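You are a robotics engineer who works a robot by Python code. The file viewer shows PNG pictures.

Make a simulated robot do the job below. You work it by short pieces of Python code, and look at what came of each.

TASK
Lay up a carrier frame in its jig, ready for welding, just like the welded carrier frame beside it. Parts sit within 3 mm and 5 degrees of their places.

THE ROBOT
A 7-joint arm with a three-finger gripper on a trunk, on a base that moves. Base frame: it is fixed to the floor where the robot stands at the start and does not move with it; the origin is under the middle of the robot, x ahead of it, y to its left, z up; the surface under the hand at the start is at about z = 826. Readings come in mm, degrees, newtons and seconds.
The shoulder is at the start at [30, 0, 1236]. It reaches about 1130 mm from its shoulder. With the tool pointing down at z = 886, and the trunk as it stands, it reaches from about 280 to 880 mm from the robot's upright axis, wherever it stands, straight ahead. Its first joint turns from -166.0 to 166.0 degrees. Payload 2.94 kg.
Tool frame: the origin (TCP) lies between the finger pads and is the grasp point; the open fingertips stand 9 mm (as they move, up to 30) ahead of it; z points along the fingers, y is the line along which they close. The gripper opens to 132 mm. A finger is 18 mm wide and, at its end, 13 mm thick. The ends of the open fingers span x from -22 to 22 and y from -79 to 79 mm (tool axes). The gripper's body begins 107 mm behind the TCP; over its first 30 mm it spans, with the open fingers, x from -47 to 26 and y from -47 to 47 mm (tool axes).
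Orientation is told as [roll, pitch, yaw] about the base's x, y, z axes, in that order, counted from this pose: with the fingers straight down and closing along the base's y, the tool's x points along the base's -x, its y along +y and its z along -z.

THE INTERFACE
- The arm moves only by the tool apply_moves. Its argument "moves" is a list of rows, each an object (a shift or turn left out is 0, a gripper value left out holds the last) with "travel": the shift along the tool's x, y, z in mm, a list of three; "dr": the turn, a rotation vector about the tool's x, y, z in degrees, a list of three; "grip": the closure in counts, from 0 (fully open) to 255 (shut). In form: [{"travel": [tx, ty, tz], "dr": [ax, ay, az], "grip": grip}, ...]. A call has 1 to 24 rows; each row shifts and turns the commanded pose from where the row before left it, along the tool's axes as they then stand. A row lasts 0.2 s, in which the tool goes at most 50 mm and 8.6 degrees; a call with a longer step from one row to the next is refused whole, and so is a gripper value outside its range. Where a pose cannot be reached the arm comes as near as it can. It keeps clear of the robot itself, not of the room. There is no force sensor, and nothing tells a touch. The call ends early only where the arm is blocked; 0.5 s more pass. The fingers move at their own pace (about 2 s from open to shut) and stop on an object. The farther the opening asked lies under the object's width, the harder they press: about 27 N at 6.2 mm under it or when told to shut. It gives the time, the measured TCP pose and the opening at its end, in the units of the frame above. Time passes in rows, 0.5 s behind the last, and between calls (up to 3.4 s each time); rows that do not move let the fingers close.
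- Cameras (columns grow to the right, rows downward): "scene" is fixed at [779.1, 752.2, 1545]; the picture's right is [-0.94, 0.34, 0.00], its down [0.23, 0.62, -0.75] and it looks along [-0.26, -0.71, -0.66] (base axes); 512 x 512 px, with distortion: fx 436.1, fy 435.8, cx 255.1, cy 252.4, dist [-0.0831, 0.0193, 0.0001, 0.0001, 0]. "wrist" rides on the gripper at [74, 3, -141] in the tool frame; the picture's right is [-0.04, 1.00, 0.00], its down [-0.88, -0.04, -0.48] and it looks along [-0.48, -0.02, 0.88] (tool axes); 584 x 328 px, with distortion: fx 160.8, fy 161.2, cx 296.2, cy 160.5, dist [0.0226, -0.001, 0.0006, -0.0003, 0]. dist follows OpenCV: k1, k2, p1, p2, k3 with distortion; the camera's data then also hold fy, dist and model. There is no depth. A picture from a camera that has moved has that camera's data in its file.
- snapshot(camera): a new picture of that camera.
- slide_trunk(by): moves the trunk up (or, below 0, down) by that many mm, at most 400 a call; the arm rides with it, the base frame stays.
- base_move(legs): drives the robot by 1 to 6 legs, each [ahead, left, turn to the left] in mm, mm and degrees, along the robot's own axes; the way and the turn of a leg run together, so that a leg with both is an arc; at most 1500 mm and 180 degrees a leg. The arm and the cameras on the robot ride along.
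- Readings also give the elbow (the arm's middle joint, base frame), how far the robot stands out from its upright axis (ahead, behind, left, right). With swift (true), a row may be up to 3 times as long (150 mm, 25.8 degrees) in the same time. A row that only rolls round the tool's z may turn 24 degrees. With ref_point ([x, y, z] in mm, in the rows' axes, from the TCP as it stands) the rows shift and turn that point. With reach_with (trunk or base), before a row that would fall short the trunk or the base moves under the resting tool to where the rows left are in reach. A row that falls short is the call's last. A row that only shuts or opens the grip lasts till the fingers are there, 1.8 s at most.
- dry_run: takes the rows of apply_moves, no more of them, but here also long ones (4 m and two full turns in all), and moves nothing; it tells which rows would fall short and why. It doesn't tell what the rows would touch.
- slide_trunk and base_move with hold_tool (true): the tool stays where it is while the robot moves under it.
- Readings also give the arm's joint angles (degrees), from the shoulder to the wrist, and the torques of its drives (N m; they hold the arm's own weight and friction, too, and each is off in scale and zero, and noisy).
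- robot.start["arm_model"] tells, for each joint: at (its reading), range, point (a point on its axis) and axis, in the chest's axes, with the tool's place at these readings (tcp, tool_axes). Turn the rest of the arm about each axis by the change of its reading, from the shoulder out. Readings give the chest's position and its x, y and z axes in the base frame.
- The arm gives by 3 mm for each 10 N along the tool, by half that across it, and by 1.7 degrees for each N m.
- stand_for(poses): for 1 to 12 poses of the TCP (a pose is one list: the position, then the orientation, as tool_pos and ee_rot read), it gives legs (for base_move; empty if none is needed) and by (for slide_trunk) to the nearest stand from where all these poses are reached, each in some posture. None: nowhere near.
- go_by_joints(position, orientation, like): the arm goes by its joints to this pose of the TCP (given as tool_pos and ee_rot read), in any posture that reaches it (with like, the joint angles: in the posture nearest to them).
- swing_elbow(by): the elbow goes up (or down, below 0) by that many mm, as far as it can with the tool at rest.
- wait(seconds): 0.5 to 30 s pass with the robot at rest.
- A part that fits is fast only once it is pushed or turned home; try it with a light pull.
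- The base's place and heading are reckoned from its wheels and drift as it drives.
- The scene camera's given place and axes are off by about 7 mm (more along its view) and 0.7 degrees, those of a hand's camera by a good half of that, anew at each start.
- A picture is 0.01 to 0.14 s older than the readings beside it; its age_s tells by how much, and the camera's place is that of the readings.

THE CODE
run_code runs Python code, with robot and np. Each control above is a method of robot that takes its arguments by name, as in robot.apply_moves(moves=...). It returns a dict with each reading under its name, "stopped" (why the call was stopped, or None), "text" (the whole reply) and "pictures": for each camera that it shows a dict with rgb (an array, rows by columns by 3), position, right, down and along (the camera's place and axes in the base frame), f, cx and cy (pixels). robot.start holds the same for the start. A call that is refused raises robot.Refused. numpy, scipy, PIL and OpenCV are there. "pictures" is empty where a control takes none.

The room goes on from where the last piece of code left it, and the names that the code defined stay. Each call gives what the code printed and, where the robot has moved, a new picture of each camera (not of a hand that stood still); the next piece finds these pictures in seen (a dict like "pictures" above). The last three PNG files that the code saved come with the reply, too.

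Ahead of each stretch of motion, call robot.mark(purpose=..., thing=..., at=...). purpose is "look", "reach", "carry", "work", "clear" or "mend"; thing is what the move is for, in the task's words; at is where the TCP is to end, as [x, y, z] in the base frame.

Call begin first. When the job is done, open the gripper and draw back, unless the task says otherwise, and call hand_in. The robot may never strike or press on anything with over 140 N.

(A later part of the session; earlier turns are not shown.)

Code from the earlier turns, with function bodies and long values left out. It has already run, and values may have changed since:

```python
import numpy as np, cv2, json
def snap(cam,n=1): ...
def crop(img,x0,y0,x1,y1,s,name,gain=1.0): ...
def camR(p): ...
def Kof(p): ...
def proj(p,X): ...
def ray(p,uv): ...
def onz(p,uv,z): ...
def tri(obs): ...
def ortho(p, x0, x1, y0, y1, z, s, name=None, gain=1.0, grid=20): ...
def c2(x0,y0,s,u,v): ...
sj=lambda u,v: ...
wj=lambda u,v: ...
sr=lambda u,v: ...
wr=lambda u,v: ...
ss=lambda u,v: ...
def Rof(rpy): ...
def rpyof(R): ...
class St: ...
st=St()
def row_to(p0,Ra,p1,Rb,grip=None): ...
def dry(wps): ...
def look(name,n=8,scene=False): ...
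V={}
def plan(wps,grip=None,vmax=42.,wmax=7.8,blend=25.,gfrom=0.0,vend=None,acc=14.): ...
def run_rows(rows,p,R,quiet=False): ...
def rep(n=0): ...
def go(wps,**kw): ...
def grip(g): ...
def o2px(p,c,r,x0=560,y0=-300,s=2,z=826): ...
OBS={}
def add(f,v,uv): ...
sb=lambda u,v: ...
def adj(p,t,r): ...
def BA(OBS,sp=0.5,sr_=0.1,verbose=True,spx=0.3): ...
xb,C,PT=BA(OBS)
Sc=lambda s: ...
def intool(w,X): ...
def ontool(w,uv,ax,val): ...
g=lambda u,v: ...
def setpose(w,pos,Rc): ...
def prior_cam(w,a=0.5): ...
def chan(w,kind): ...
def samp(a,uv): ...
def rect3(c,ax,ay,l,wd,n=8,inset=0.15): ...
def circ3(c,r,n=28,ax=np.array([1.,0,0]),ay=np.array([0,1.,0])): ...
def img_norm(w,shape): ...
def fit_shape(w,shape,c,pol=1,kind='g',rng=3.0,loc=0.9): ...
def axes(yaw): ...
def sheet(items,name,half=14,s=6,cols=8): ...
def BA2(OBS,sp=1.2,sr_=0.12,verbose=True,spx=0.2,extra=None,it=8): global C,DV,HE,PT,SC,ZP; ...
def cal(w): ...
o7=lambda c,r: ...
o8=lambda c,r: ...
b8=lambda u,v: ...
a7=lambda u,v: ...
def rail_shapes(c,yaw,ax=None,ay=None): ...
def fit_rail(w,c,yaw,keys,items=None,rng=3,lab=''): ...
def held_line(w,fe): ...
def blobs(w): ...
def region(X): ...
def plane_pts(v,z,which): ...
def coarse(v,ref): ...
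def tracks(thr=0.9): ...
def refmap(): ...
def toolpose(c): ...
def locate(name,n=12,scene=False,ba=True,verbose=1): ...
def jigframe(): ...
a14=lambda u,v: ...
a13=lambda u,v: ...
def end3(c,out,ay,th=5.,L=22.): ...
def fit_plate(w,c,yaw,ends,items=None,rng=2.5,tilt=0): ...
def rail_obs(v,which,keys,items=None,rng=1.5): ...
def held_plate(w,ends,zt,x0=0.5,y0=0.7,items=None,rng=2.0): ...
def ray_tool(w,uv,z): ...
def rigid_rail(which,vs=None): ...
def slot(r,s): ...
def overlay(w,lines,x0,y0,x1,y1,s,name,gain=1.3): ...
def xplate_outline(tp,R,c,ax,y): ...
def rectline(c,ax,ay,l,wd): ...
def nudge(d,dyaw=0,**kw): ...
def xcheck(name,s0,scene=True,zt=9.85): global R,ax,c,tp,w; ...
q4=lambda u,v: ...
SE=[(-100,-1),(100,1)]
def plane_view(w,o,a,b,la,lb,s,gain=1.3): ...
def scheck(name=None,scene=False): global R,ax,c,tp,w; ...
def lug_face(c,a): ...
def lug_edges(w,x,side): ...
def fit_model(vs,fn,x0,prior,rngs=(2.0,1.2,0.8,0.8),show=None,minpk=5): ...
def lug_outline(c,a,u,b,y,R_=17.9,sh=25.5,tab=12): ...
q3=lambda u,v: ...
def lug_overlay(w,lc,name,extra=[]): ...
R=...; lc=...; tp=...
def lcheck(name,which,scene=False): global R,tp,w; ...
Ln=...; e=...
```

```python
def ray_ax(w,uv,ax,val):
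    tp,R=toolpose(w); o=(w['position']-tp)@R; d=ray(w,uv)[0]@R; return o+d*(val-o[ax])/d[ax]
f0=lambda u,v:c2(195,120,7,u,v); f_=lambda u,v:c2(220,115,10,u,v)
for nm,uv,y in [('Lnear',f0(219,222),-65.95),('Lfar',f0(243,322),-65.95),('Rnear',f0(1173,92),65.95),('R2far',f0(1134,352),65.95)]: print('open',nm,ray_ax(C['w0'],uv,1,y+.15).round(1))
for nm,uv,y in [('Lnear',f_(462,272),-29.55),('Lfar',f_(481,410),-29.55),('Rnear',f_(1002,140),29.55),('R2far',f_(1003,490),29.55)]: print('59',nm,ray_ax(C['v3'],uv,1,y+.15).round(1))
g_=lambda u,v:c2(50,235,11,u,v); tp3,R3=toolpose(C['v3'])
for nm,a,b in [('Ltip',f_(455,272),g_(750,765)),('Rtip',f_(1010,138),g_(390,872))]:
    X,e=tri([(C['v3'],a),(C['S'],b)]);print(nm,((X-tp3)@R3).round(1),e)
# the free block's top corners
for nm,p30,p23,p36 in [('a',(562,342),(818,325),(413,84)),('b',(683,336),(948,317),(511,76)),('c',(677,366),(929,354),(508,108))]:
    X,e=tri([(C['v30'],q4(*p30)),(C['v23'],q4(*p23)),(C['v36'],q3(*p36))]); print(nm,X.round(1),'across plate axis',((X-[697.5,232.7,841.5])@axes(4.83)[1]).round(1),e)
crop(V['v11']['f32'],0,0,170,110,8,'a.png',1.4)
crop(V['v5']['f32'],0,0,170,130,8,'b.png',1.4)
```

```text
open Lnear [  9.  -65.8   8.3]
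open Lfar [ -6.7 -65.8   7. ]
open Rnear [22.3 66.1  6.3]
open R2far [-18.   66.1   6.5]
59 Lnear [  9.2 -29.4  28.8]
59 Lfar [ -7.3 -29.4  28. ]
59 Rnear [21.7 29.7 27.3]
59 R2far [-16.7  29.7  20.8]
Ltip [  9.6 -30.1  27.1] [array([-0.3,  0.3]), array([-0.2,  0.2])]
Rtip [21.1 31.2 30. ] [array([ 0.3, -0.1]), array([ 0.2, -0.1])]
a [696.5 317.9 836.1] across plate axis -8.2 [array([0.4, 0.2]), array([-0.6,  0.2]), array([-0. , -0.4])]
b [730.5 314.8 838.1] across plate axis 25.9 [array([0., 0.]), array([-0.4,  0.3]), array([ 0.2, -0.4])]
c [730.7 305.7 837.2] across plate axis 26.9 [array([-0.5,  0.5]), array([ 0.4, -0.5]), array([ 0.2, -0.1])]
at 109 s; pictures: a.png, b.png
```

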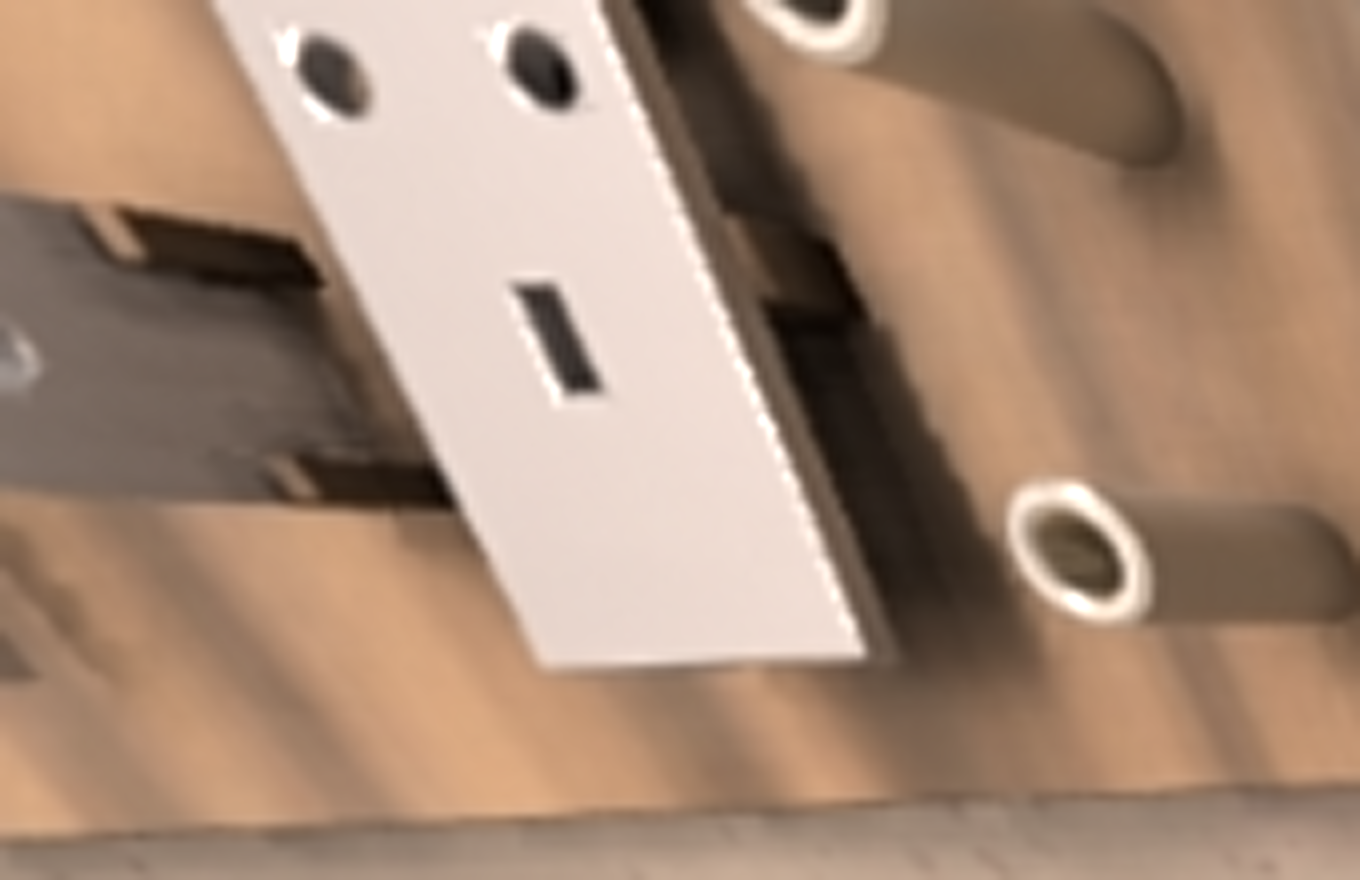

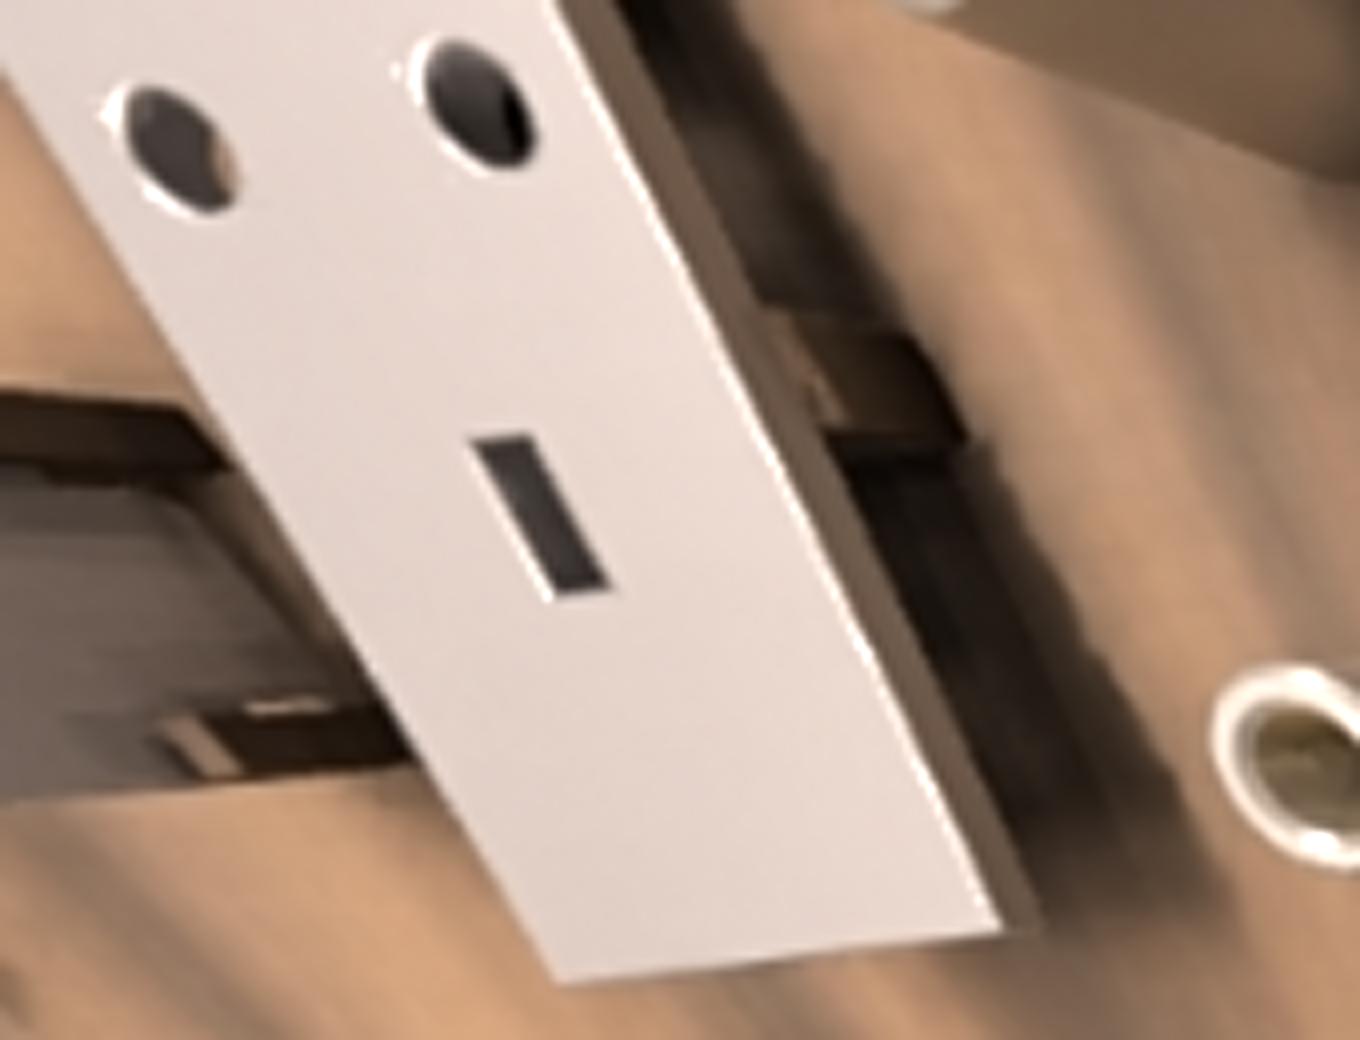

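```python
z8=lambda u,v:c2(0,0,8,u,v)
TPc=(PT['tps1']+PT['tps2']+PT['tph1']+PT['tph2'])/4
d=(PT['tpc3']+PT['tpc4']-PT['tpc1']-PT['tpc2'])/2; TPa=d/np.linalg.norm(d)
TPb=(PT['tpc2']+PT['tpc4']-PT['tpc1']-PT['tpc3'])/2; print('len,wid',np.linalg.norm(d),np.linalg.norm(TPb),TPb); TPb[2]=0; TPb-=TPa*(TPb@TPa); TPb/=np.linalg.norm(TPb); TPn=np.cross(TPb,TPa); print(TPc,TPa,TPb,TPn)
for p5,p11 in [((785,312),(735,217)),((845,425),(778,297)),((915,340),(830,243)),((965,440),(865,312))]:
    X,e=tri([(C['v5'],z8(*p5)),(C['v11'],z8(*p11))]); print(X.round(1),'s,b,n',((X-TPc)@np.array([TPa,TPb,TPn]).T).round(1),e)
    print('   at z=837/824.3',[((onz(C['v5'],z8(*p5),z)-TPc)@np.array([TPa,TPb,TPn]).T).round(1) for z in (837,824.3)])
```

```text
len,wid 143.41555621897132 49.76398668035481 [49.56920919 -4.37325659  0.47169631]
[697.4861681  232.7369121  841.45647788] [ 0.08282366  0.98263282 -0.16605113] [ 9.96457363e-01 -8.40970551e-02 -6.40033257e-04] [0.01459333 0.16540986 0.98611694]
[721.7 215.7 837.6] s,b,n [-14.1  25.6  -6.3] [array([-0.5, -0.2]), array([0.3, 0.2])]
   at z=837/824.3 [array([-14. ,  25.3,  -6.9]), array([ -8.6,  13.3, -18.8])]
[709.2 210.1 825.5] s,b,n [-18.6  13.5 -19.3] [array([-0., -0.]), array([0., 0.])]
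   at z=837/824.3 [array([-22.9,  24.6,  -8.4]), array([-18.2,  12.4, -20.5])]
[723.9 214.5 827.7] s,b,n [-13.5  27.9 -16.2] [array([-0.2, -0.1]), array([0.1, 0.1])]
   at z=837/824.3 [array([-17.4,  36.1,  -7.4]), array([-12.2,  24.9, -19.4])]
[710.6 209.8 814. ] s,b,n [-16.9  15.  -30.7] [array([-0.2, -0.3]), array([0.2, 0.2])]
   at z=837/824.3 [array([-25.4,  35.5,  -8.8]), array([-20.8,  24.2, -20.9])]
at 109 s; pictures: none, as the robot has not moved
```

```python
Rg=np.array([TPa,np.cross(-TPn,TPa),-TPn]).T; print(rpyof(Rg))
Gp=TPc+11*TPa+21*TPn
robot.mark(purpose='clear',thing='second lifting lug',at=[594,-100,950])
grip(205)
robot.mark(purpose='reach',thing='top plate',at=[float(v) for v in Gp])
go([([st.p[0],st.p[1],955],st.R),(Gp+85*TPn+[-2,-12,0],Rg),(Gp+42*TPn+[0,0,1.5],Rg)],blend=22,grip=127,gfrom=.3)
w=locate('v54',scene=True,verbose=False); tp,R=toolpose(w)
def fit_top(w,c,a,b,items=None,rng=2.5,keys=('s1','s2','h1','h2')):
    out={}
    for k,cc,sh in (('s1',c-30*a,rect3(c-30*a,a,b,13.2,6.2)),('s2',c+30*a,rect3(c+30*a,a,b,13.2,6.2)),('h1',c-14*b,circ3(c-14*b,4,ax=a,ay=b)),('h2',c+14*b,circ3(c+14*b,4,ax=a,ay=b))):
        if k not in keys: continue
        r=fit_shape(w,sh,cc,pol=1,rng=rng); out[k]=r['uv']
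        if items is not None: items.append((k+' %.2f %.2f'%(r['rms'],r['grow']),w,r['uv'],r['pts']))
    return out
def onplane(w,uv,c,n): d=ray(w,uv)[0]; return w['position']+d*((c-w['position'])@n)/(d@n)
items=[]; ft=fit_top(w,TPc,TPa,TPb,items)
for k,uv in ft.items(): X=onplane(w,uv,TPc,TPn); print(k,((X-TPc)@np.array([TPa,TPb,TPn]).T).round(2),'tool',((X-tp)@R).round(2))
sheet(items,'a.png'); crop(w['f32'],180,0,500,270,4,'b.png',1.2)
```

```text
[-3.71874753e-02 -9.55830190e+00 -9.48179300e+01]
n 1 t 109.6 pos [595.1, -99.9, 900.0] rot [0.1, 0.1, -94.8] open 26.1 | err [-0.1 -1.1 -1.2] [ 0.09 -0.11  0.1 ] | q [11.9, 17.5, 41.3, 97.4, 0.6, 23.5, 82.4] tq [1.1, -25.51, -20.16, -6.41, 0.12, -0.14, -0.09] chest [90.3, 0.1, 1238.2]
n 13 t 113.3 pos [698.5, 253.3, 900.1] rot [-0.1, -9.6, -95.2] open 66.0 | err [-0.8 -0.7 -3.2] [-0.04  0.07 -0.39] | q [-26.8, 36.8, 31.5, 72.1, -11.5, 45.0, 130.3] tq [1.26, -34.04, -22.75, -9.17, -0.33, 0.06, -0.03] chest [90.6, 5.3, 1238.1]
v54 (74, array([1.18, 0.31])) tool [698.97 253.26 901.25] [ -0.14  -9.66 -95.  ] vs cmd [-0.35 -0.7  -2.01]
s1 [-30.21  -0.12   0.  ] tool [-40.46   0.44  62.45]
s2 [ 2.994e+01 -1.000e-02 -0.000e+00] tool [19.69  0.36 62.34]
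h1 [ -0.09 -14.27  -0.  ] tool [-10.39 -13.81  62.43]
h2 [-0.19 13.89 -0.  ] tool [-10.4   14.36  62.36]
at 113 s; pictures: scene, wrist, a.png, b.png
```

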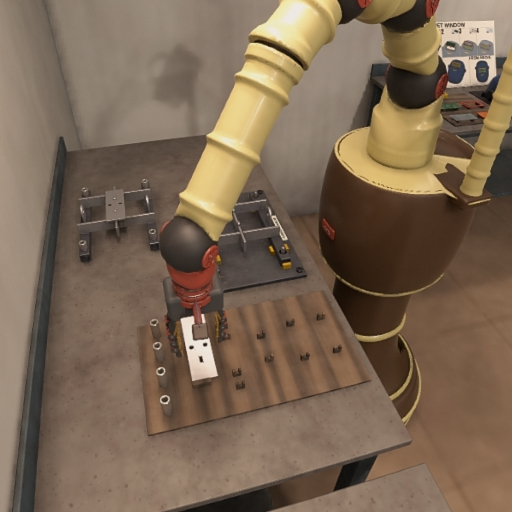

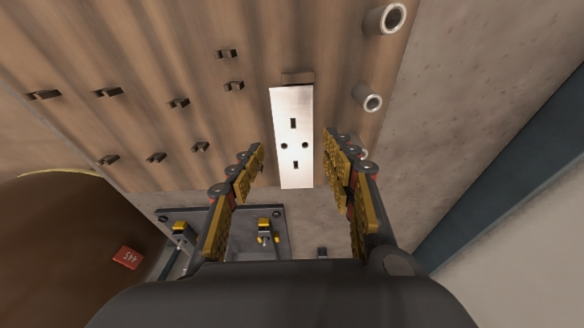

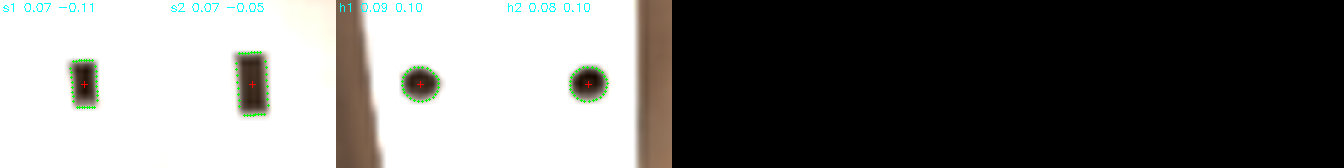

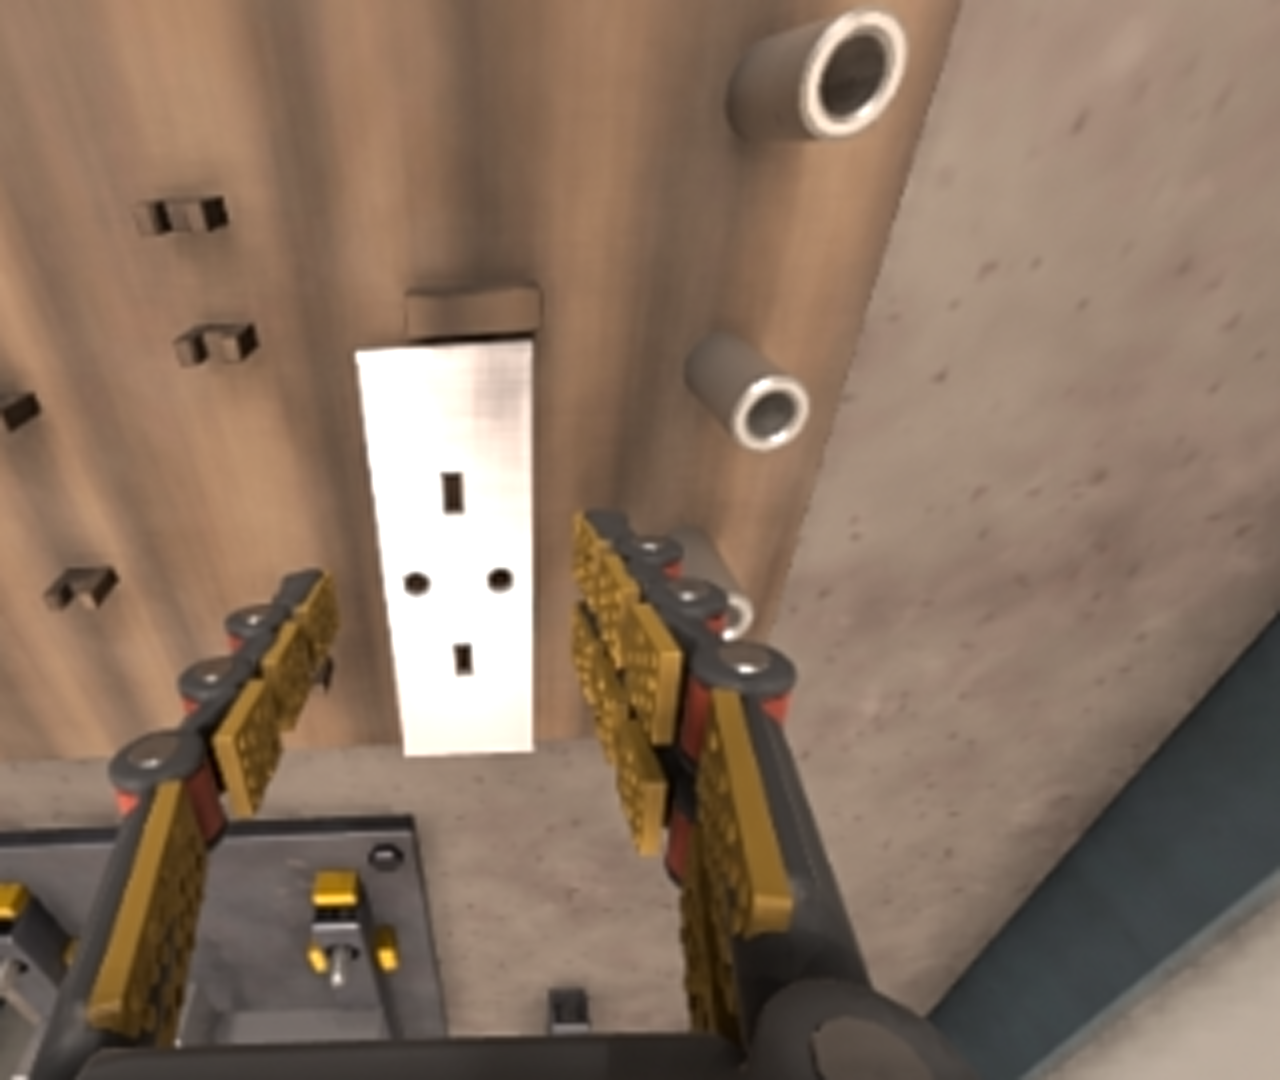

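```python
for k,uv in ft.items(): add('tp'+k,'v54',uv)
go([(st.p+st.R@np.array([0.6,0.2,41.0]),st.R)],vend=6,acc=12)
w=locate('v55',scene=True,verbose=False); tp,R=toolpose(w)
items=[]; ft=fit_top(w,TPc,TPa,TPb,items)
for k,uv in ft.items(): X=onplane(w,uv,TPc,TPn); print(k,((X-TPc)@np.array([TPa,TPb,TPn]).T).round(2),'tool',((X-tp)@R).round(2))
crop(w['f32'],220,60,380,230,6,'b.png',1.2)
```

```text
n 4 t 114.5 pos [700.0, 246.6, 862.8] rot [-0.2, -9.6, -95.1] open 66.0 | err [ 1.  -1.2  0.1] [-0.03  0.16 -0.31] | q [-26.3, 40.0, 32.5, 70.6, -12.1, 42.3, 130.7] tq [0.61, -34.27, -23.08, -8.74, -0.07, 0.05, 0.01] chest [90.7, 5.3, 1238.1]
v55 (60, array([-0.05,  0.21])) tool [699.17 247.31 863.35] [ -0.21  -9.69 -94.97] vs cmd [ 0.21 -0.45  0.62]
s1 [-30.68  -0.25  -0.  ] tool [-41.46  -0.5   24.12]
s2 [29.54 -0.04 -0.  ] tool [18.77 -0.45 23.98]
h1 [ -0.46 -14.23  -0.  ] tool [-11.27 -14.56  24.1 ]
h2 [-0.55 13.98  0.  ] tool [-11.29  13.66  24.  ]
at 115 s; pictures: scene, wrist, b.png
```

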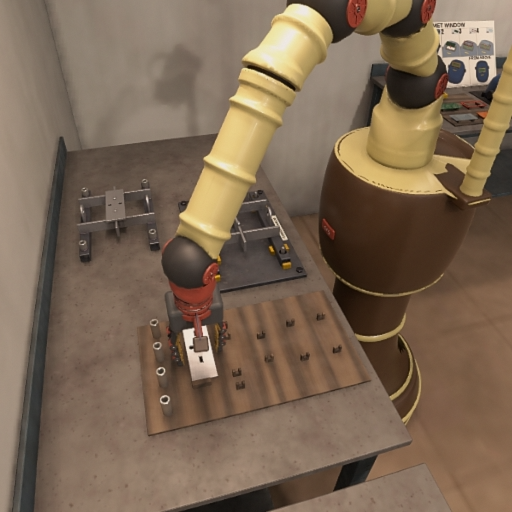

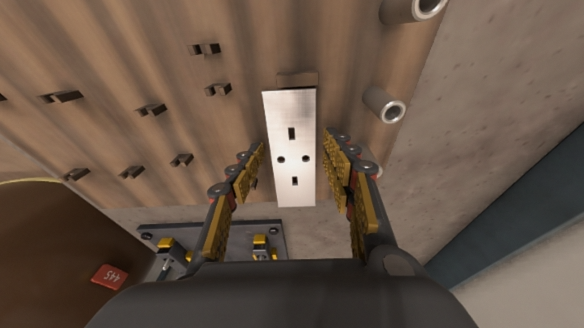

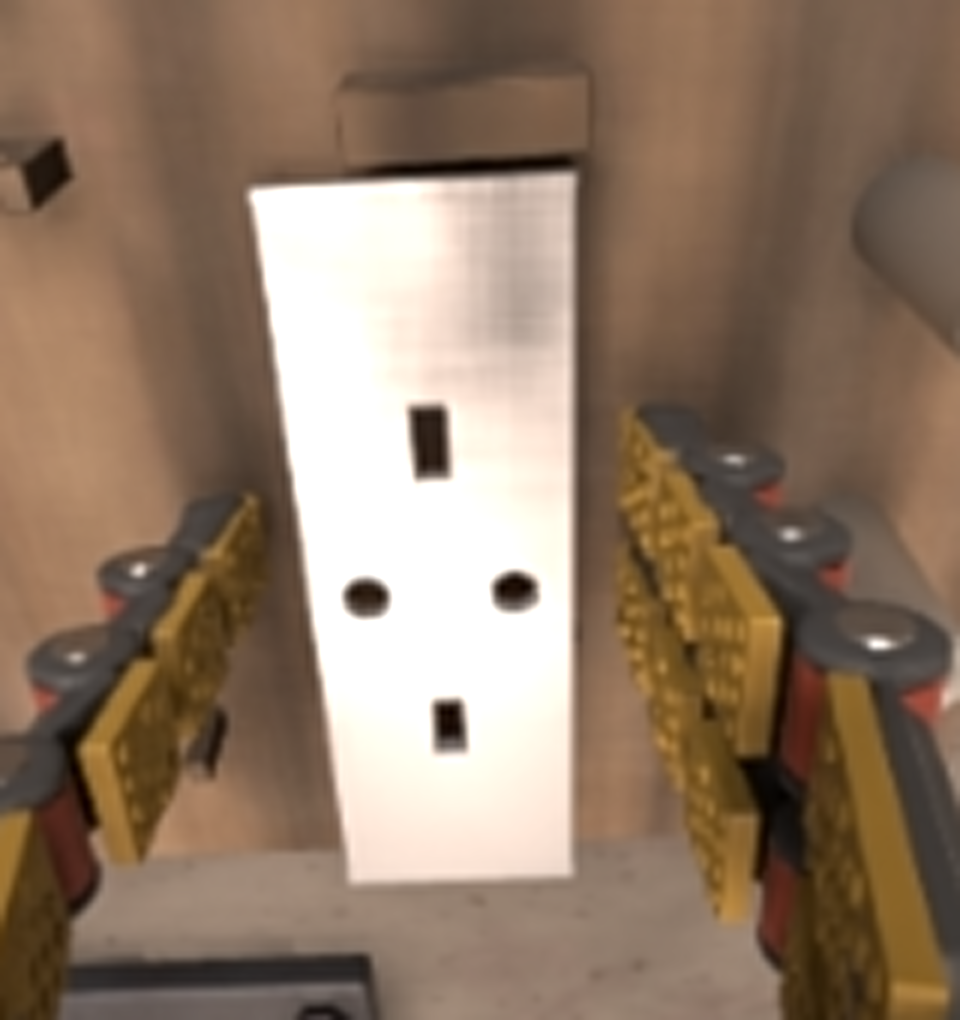

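```python
p=st.p+st.R@np.array([0,-0.4,3.0])
run_rows([row_to(st.p,st.R,p,st.R),{'grip':185}],p,st.R)
w=locate('v56',scene=True,verbose=False); tp,R=toolpose(w)
items=[]; ft=fit_top(w,TPc,TPa,TPb,items)
for k,uv in ft.items(): X=onplane(w,uv,TPc,TPn); print(k,((X-TPc)@np.array([TPa,TPb,TPn]).T).round(2),'tool',((X-tp)@R).round(2))
crop(w['f32'],220,60,380,230,6,'b.png',1.2)
```

```text
n 2 t 115.6 pos [699.3, 246.4, 859.6] rot [-0.2, -9.7, -95.1] open 49.5 | err [ 0.8 -0.9 -0.2] [-0.13  0.17 -0.31] | q [-26.2, 40.3, 32.6, 70.6, -12.2, 42.1, 130.8] tq [0.66, -33.84, -22.89, -9.13, -0.21, 0.09, -0.01] chest [90.7, 5.2, 1238.1]
v56 (65, array([-0.11, -0.39])) tool [698.86 246.31 860.21] [ -0.25  -9.73 -94.98] vs cmd [ 0.33 -0.99  0.44]
s1 [-29.76   0.13  -0.  ] tool [-40.04   0.12  20.87]
s2 [29.97  0.28 -0.  ] tool [19.69  0.1  20.7 ]
h1 [ -0.   -13.87   0.  ] tool [-10.31 -13.96  20.85]
h2 [-0.09 14.2   0.  ] tool [-10.33  14.11  20.73]
at 116 s; pictures: scene, wrist, b.png
```

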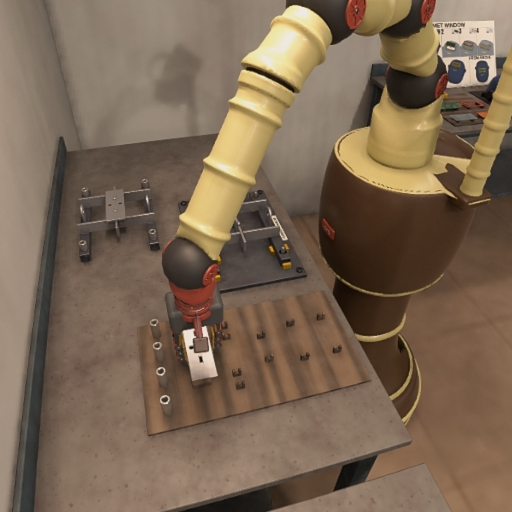

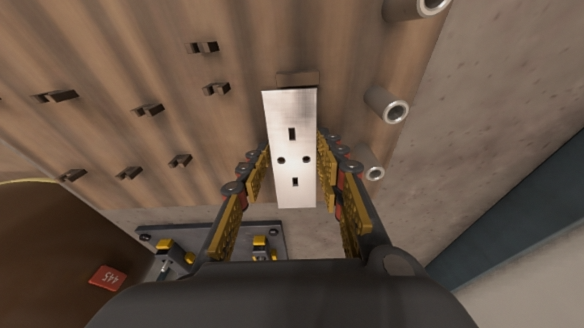

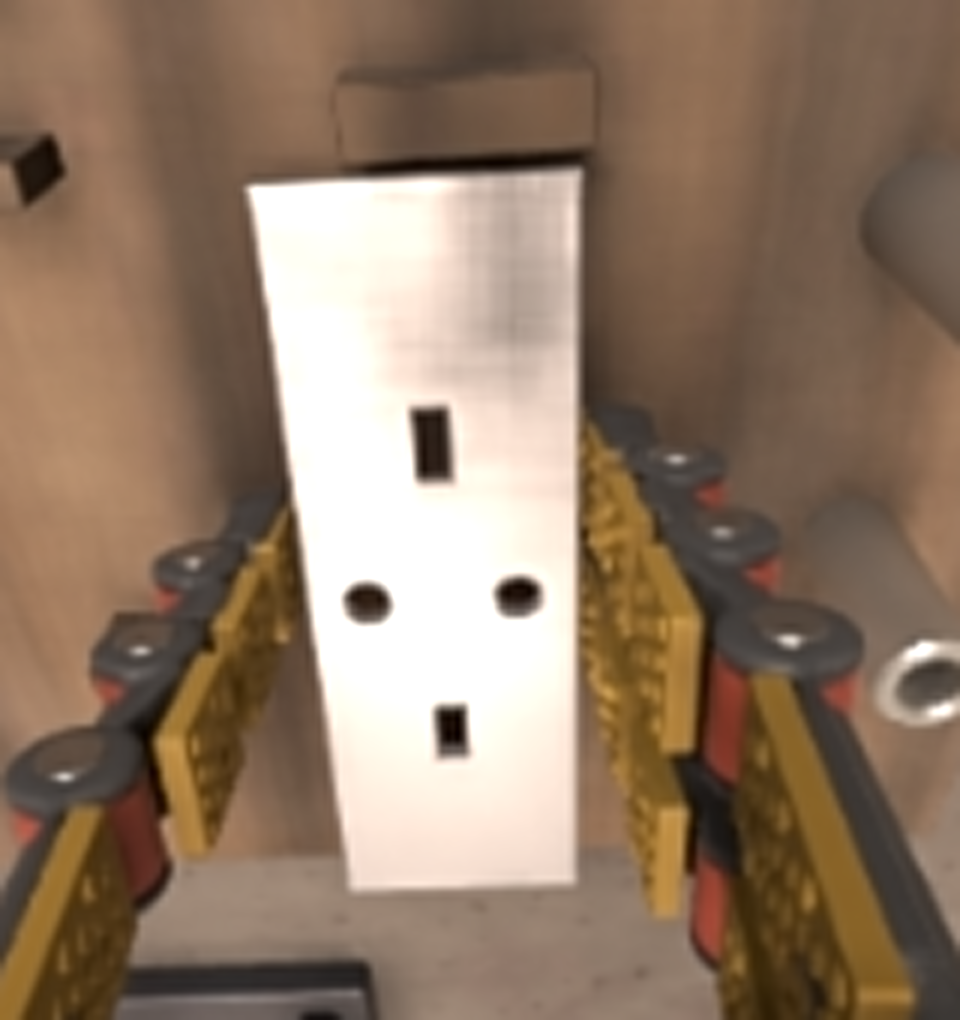

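```python
ob={}
for v in ('v39','v44','v46','v50','v51','v53'):
    fx=fit_plate(C[v],[508.1,-91.3,885.9],5.1,SE,rng=1.5)
    for k,uv in fx.items(): ob.setdefault(k,[]).append((C[v],uv))
for k in ob: X,e=tri(ob[k]); print(k,X.round(2),e); ob[k]=X
SPc=(ob[100]+ob[-100])/2; d=ob[100]-ob[-100]; SPy=np.degrees(np.arctan2(d[0],d[1])); print(SPc,SPy)
assert np.abs(SPc-[508.1,-91.3,885.9]).max()<2
ft0=dict(ft); Tg=SPc+axes(SPy)[0]*10.2
robot.mark(purpose='carry',thing='top plate',at=[float(Tg[0]),float(Tg[1]),911.6])
go([(st.p+[0,-3,35],st.R),([675,200,950],[0,-3,-95]),([Tg[0]+3,Tg[1]+8,950],[0,0,-90-SPy]),([Tg[0]+.3,Tg[1]+.3,927],[0,0,-90-SPy])],blend=20,vend=10,acc=11)
w=locate('v57',scene=True,verbose=False); tp,R=toolpose(w)
items=[]; ft=fit_top(w,tp+R@[-10.2,0.1,20.8],R[:,0],R[:,1],items,rng=3.5); print({k:(ft[k]-ft0[k]).round(2) for k in ft})
crop(w['f32'],220,60,380,230,6,'b.png',1.2); sheet(items,'a.png')
crop(V['v57']['scene']['f32'],180,150,305,275,8,'c.png',1.5)
```

```text
-100 [ 499.02 -191.25  885.85] [array([-0.1, -0. ]), array([-0. , -0.2]), array([ 0.1, -0. ]), array([-0. ,  0.2]), array([-0.1, -0.1]), array([0.1, 0.2])]
100 [517.62   7.53 885.7 ] [array([-0.1,  0. ]), array([ 0., -0.]), array([ 0.1, -0.1]), array([-0.,  0.]), array([0. , 0.1]), array([ 0. , -0.1])]
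[508.32265887 -91.85964312 885.77222595] 5.345293226908851
n 14 t 119.6 pos [507.9, -82.3, 925.5] rot [-0.2, 0.3, -95.3] open 49.5 | err [-1.7 -0.9 -1.5] [0.32 0.17 0.05] | q [12.1, 5.5, 45.5, 109.5, 0.7, 19.5, 82.5] tq [0.57, -21.56, -19.17, -6.03, 0.11, -0.19, -0.02] chest [89.2, 0.6, 1237.9]
v57 (120, array([ 0.71, -0.05])) tool [508.07 -82.49 925.07] [ -0.2    0.2  -95.21] vs cmd [-1.5  -1.09 -1.93]
{'s1': array([ 0.05, -0.36]), 's2': array([-0.01, -0.12]), 'h1': array([ 0.01, -0.09]), 'h2': array([ 0.06, -0.1 ])}
at 120 s; pictures: scene, wrist, b.png, a.png, c.png
```

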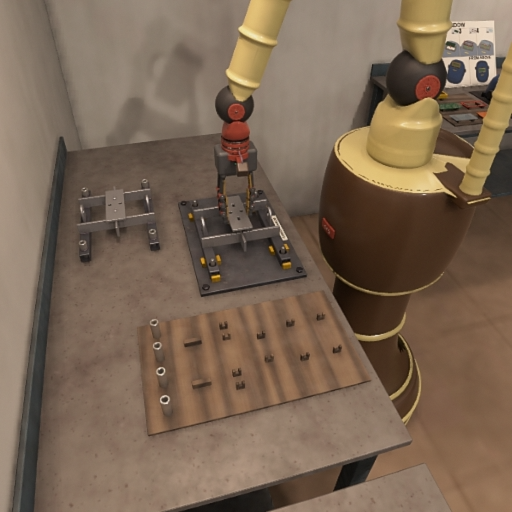

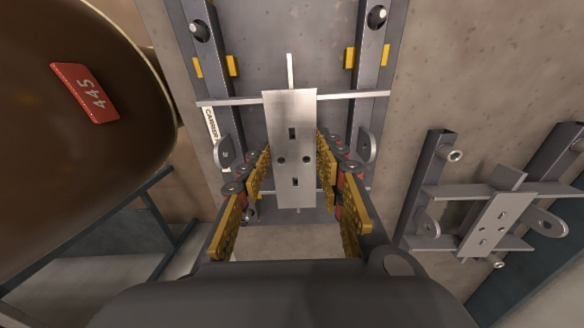

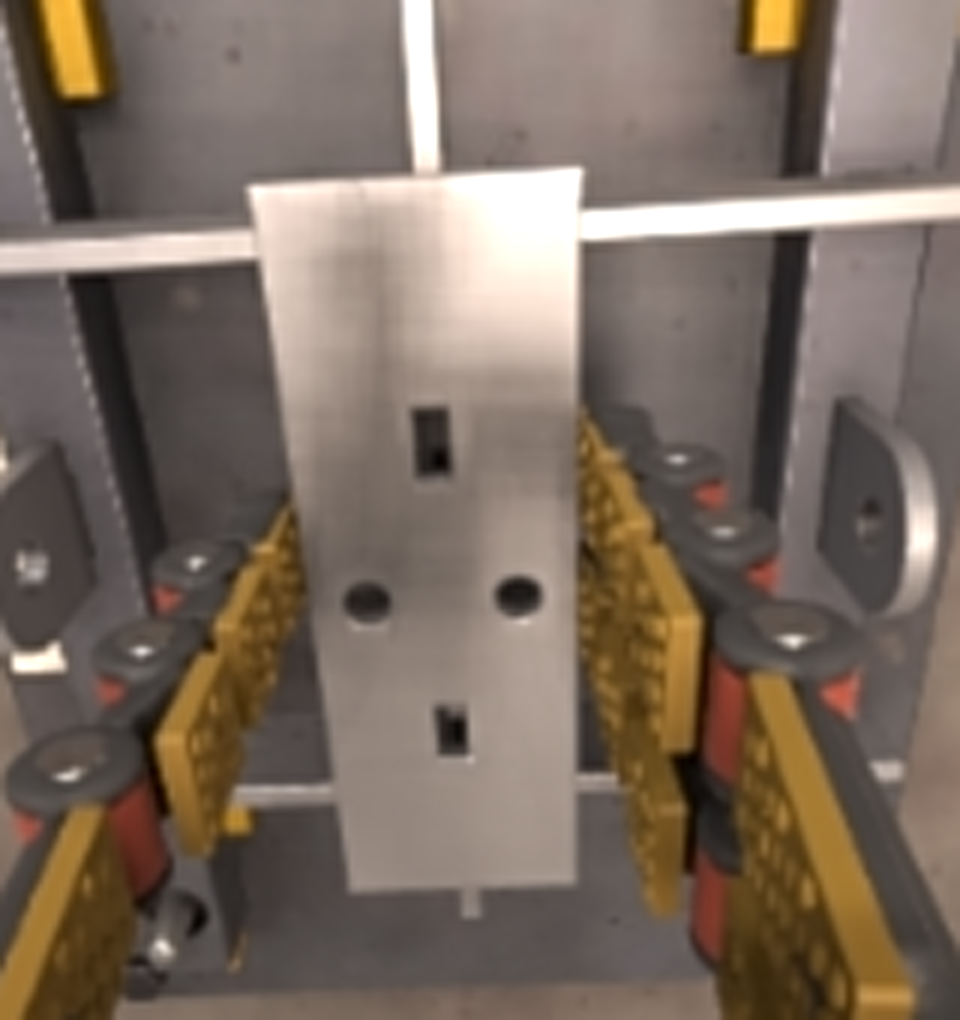

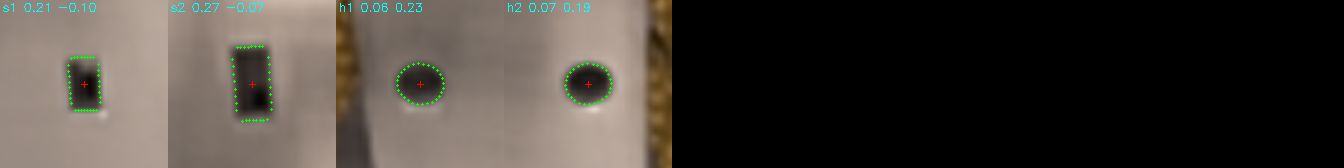

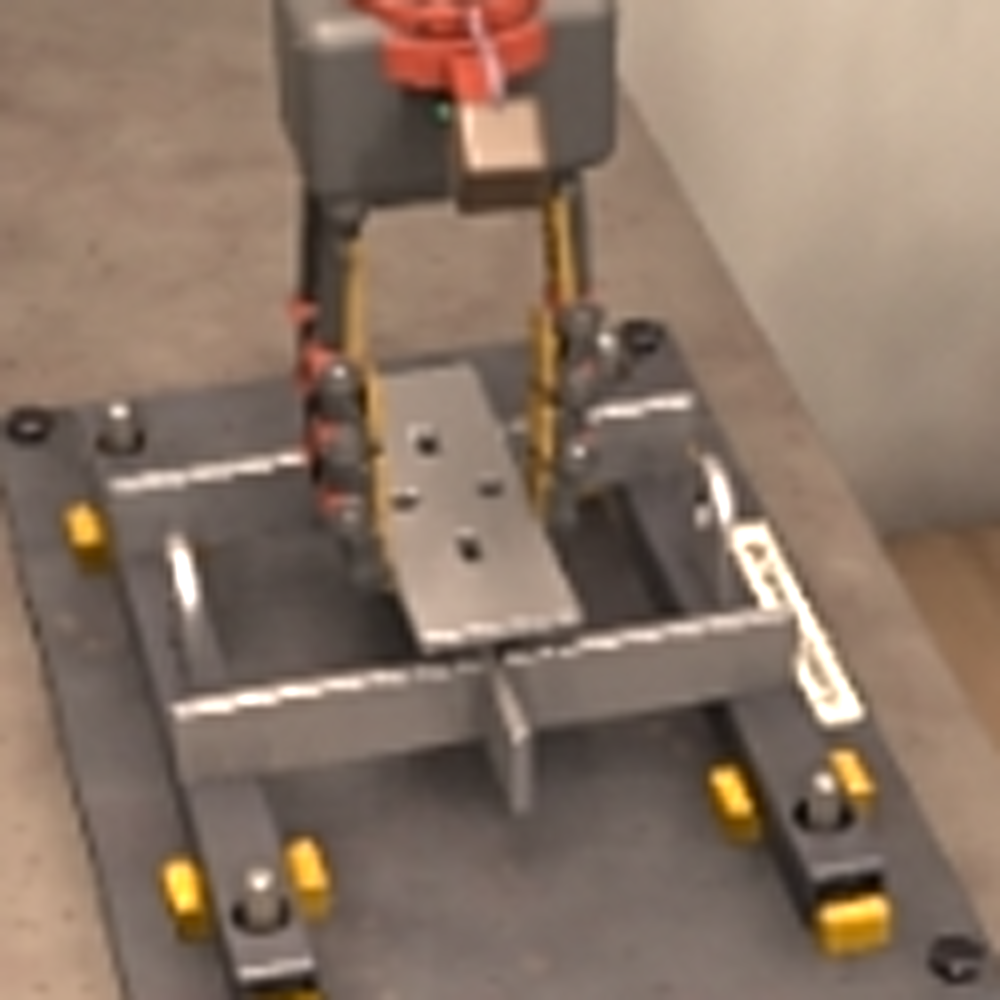

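```python
def tcheck(name=None,scene=False):
    global w,tp,R
    if name: w=locate(name,scene=scene,verbose=False)
    tp,R=toolpose(w)
    ft=fit_top(w,tp+R@[-10.2,0.1,20.8],R[:,0],R[:,1],rng=3.5); print('in-hand px',{k:(ft[k]-ft0[k]).round(2) for k in ft})
    E={k:ray_tool(w,uv,20.8) for k,uv in ft0.items()}; c=np.mean(list(E.values()),0); ax=E['s2']-E['s1']; ax/=np.linalg.norm(ax)
    a,b=axes(SPy); out={}
    for s,sg in SE:
        cc=SPc+a*s*.997; r=fit_shape(w,end3(cc,a*sg,b,L=9 if s<0 else 20),cc,pol=-1,rng=1.5); out[s]=onz(w,r['uv'],885.8)
    m=(out[100]+out[-100])/2; a2=(out[100]-out[-100]); a2/=np.linalg.norm(a2); print('spine here',m.round(2),np.degrees(np.arctan2(a2[0],a2[1])).round(2))
    for s in (-30,30):
        X=tp+R@(c+ax*s+[0,0,5]); print('tab - slot',(SPc+a*s+[0,0,7]-X).round(2),'this view',(m+a2*s+[0,0,7]-X).round(2))
    print('plate top',(tp+R@c).round(2))
    crop(w['f32'],250,45,340,230,5,'b.png',1.2)
tcheck()
```

```text
in-hand px {'s1': array([ 0.05, -0.36]), 's2': array([-0.01, -0.12]), 'h1': array([ 0.01, -0.09]), 'h2': array([ 0.06, -0.1 ])}
spine here [508.3  -92.07 885.8 ] 5.32
tab - slot [ 1.08  0.76 -6.36] this view [ 1.06  0.55 -6.33]
tab - slot [ 1.25  0.75 -6.57] this view [ 1.21  0.54 -6.54]
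plate top [507.18 -92.63 904.23]
at 120 s; pictures: b.png
```

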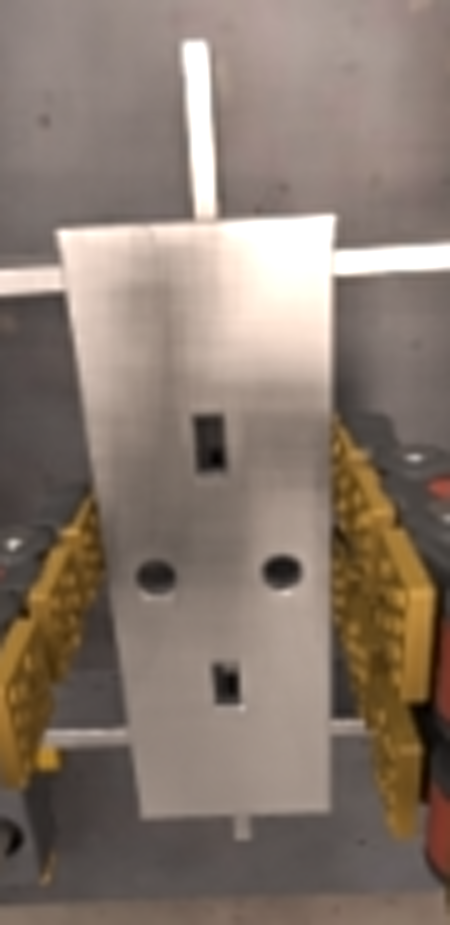

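```python
nudge([0.6,0.55,-4.8],-0.08,acc=2.5,vend=2,vmax=3,wmax=1)
tcheck('v58')
```

```text
n 3 t 120.6 pos [509.9, -81.8, 921.8] rot [-0.2, 0.3, -95.3] open 49.5 | err [-0.3 -0.9 -0.4] [0.32 0.17 0.13] | q [11.9, 6.1, 45.7, 109.0, 0.7, 19.1, 82.7] tq [-0.15, -21.0, -19.14, -5.77, 0.08, -0.26, -0.07] chest [89.3, 0.6, 1237.9]
v58 (110, array([-0.87, -0.19])) tool [509.45 -81.53 920.46] [ -0.22   0.19 -95.22] vs cmd [-0.73 -0.68 -1.74]
in-hand px {'s1': array([ 0.1 , -0.46]), 's2': array([-0.07, -0.63]), 'h1': array([-0.02, -0.09]), 'h2': array([ 0.05, -0.09])}
spine here [508.32 -92.03 885.8 ] 5.36
tab - slot [-0.28 -0.19 -1.76] this view [-0.29 -0.36 -1.73]
tab - slot [-0.12 -0.2  -1.95] this view [-0.12 -0.38 -1.93]
plate top [508.54 -91.68 899.63]
at 121 s; pictures: scene, wrist, b.png
```

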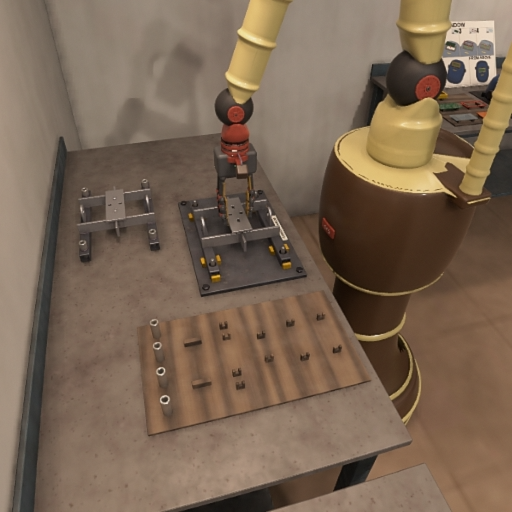

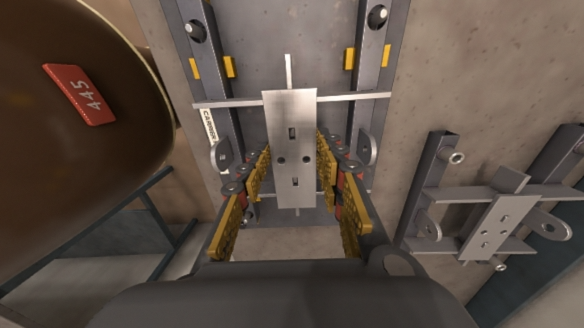

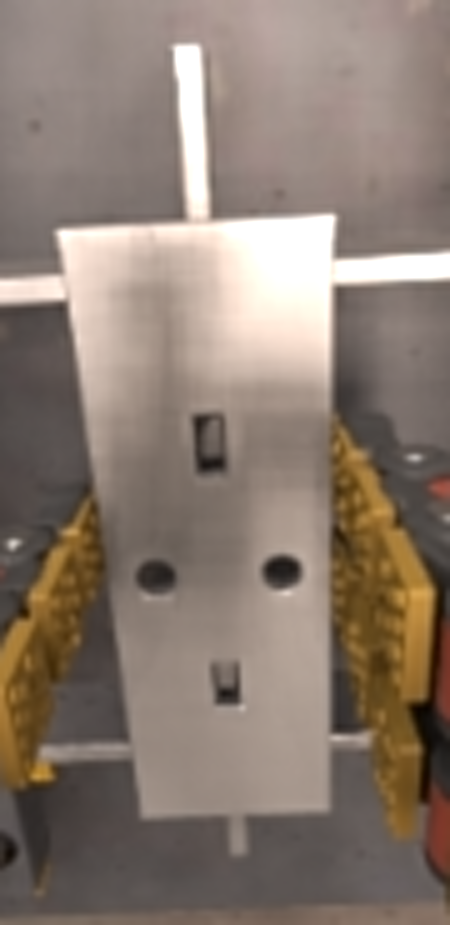

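```python
nudge([-0.1,-0.15,-5],0,acc=1.5,vend=1.5,vmax=2,wmax=1)
tcheck('v59')
```

```text
n 4 t 121.7 pos [511.0, -81.1, 917.5] rot [-0.2, 0.2, -95.3] open 49.5 | err [ 0.9 -0.1  0.3] [0.22 0.18 0.13] | q [11.8, 6.5, 46.0, 108.8, 0.5, 18.7, 82.9] tq [0.37, -21.31, -18.93, -6.19, 0.3, -0.21, -0.04] chest [89.3, 0.5, 1237.9]
v59 (125, array([-0.7 , -0.45])) tool [509.9  -81.07 916.95] [ -0.22   0.15 -95.25] vs cmd [-0.17 -0.06 -0.25]
in-hand px {'s1': array([-0.02, -0.53]), 's2': array([-0.07, -0.21]), 'h1': array([-0.02, -0.08]), 'h2': array([ 0.05, -0.09])}
spine here [508.44 -91.95 885.8 ] 5.33
tab - slot [-0.71 -0.61  1.73] this view [-0.59 -0.7   1.76]
tab - slot [-0.58 -0.62  1.58] this view [-0.47 -0.71  1.6 ]
plate top [508.99 -91.26 896.12]
at 122 s; pictures: scene, wrist, b.png
```

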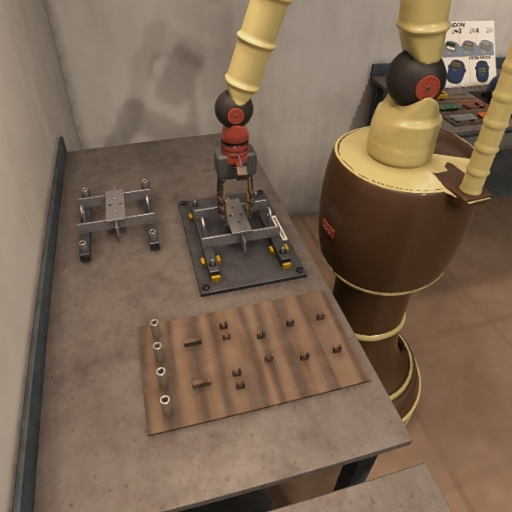

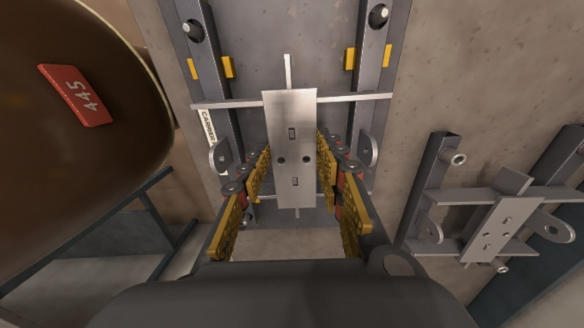

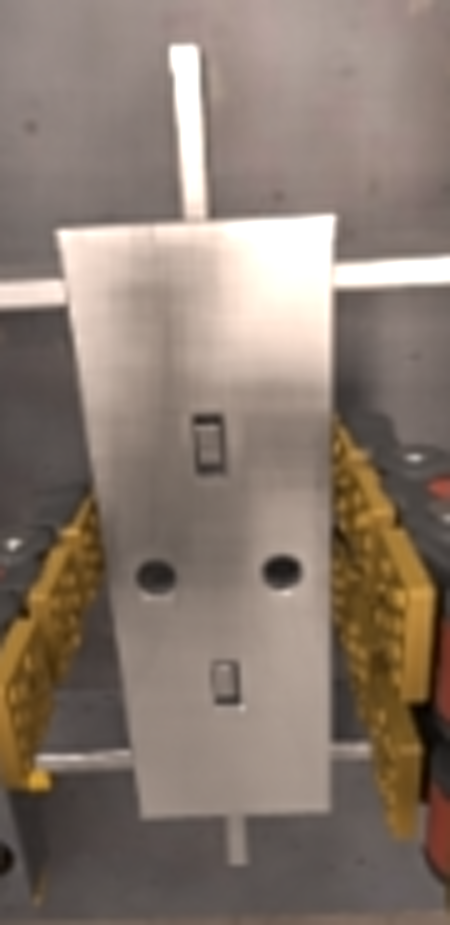

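```python
nudge([-0.4,-0.45,-6.0],0,acc=1.5,vend=1.5,vmax=2.2,wmax=1)
tcheck('v60',True)
crop(V['v60']['scene']['f32'],180,150,305,275,8,'c.png',1.5)
```

```text
n 4 t 122.8 pos [509.9, -81.6, 911.1] rot [0.0, -0.2, -95.4] open 49.5 | err [ 0.2 -0.1 -0.1] [-0.2   0.02  0.03] | q [11.7, 7.1, 46.3, 108.5, -0.4, 17.9, 83.9] tq [0.81, -19.97, -17.22, -5.41, 0.03, -0.31, -0.11] chest [88.8, 0.8, 1238.0]
v60 (117, array([-0.41,  0.07])) tool [509.87 -81.39 911.5 ] [ -0.15  -0.15 -95.26] vs cmd [0.2  0.07 0.3 ]
in-hand px {'s1': array([ 3.64, -0.44]), 's2': array([ 3.4, -0.3]), 'h1': array([ 0.01, -0.07]), 'h2': array([ 0.05, -0.1 ])}
spine here [508.45 -91.71 885.8 ] 5.31
tab - slot [-0.7  -0.16  6.97] this view [-0.56 -0.02  7.  ]
tab - slot [-0.58 -0.18  7.12] this view [-0.47 -0.03  7.15]
plate top [508.98 -91.68 890.73]
at 123 s; pictures: scene, wrist, b.png, c.png
```

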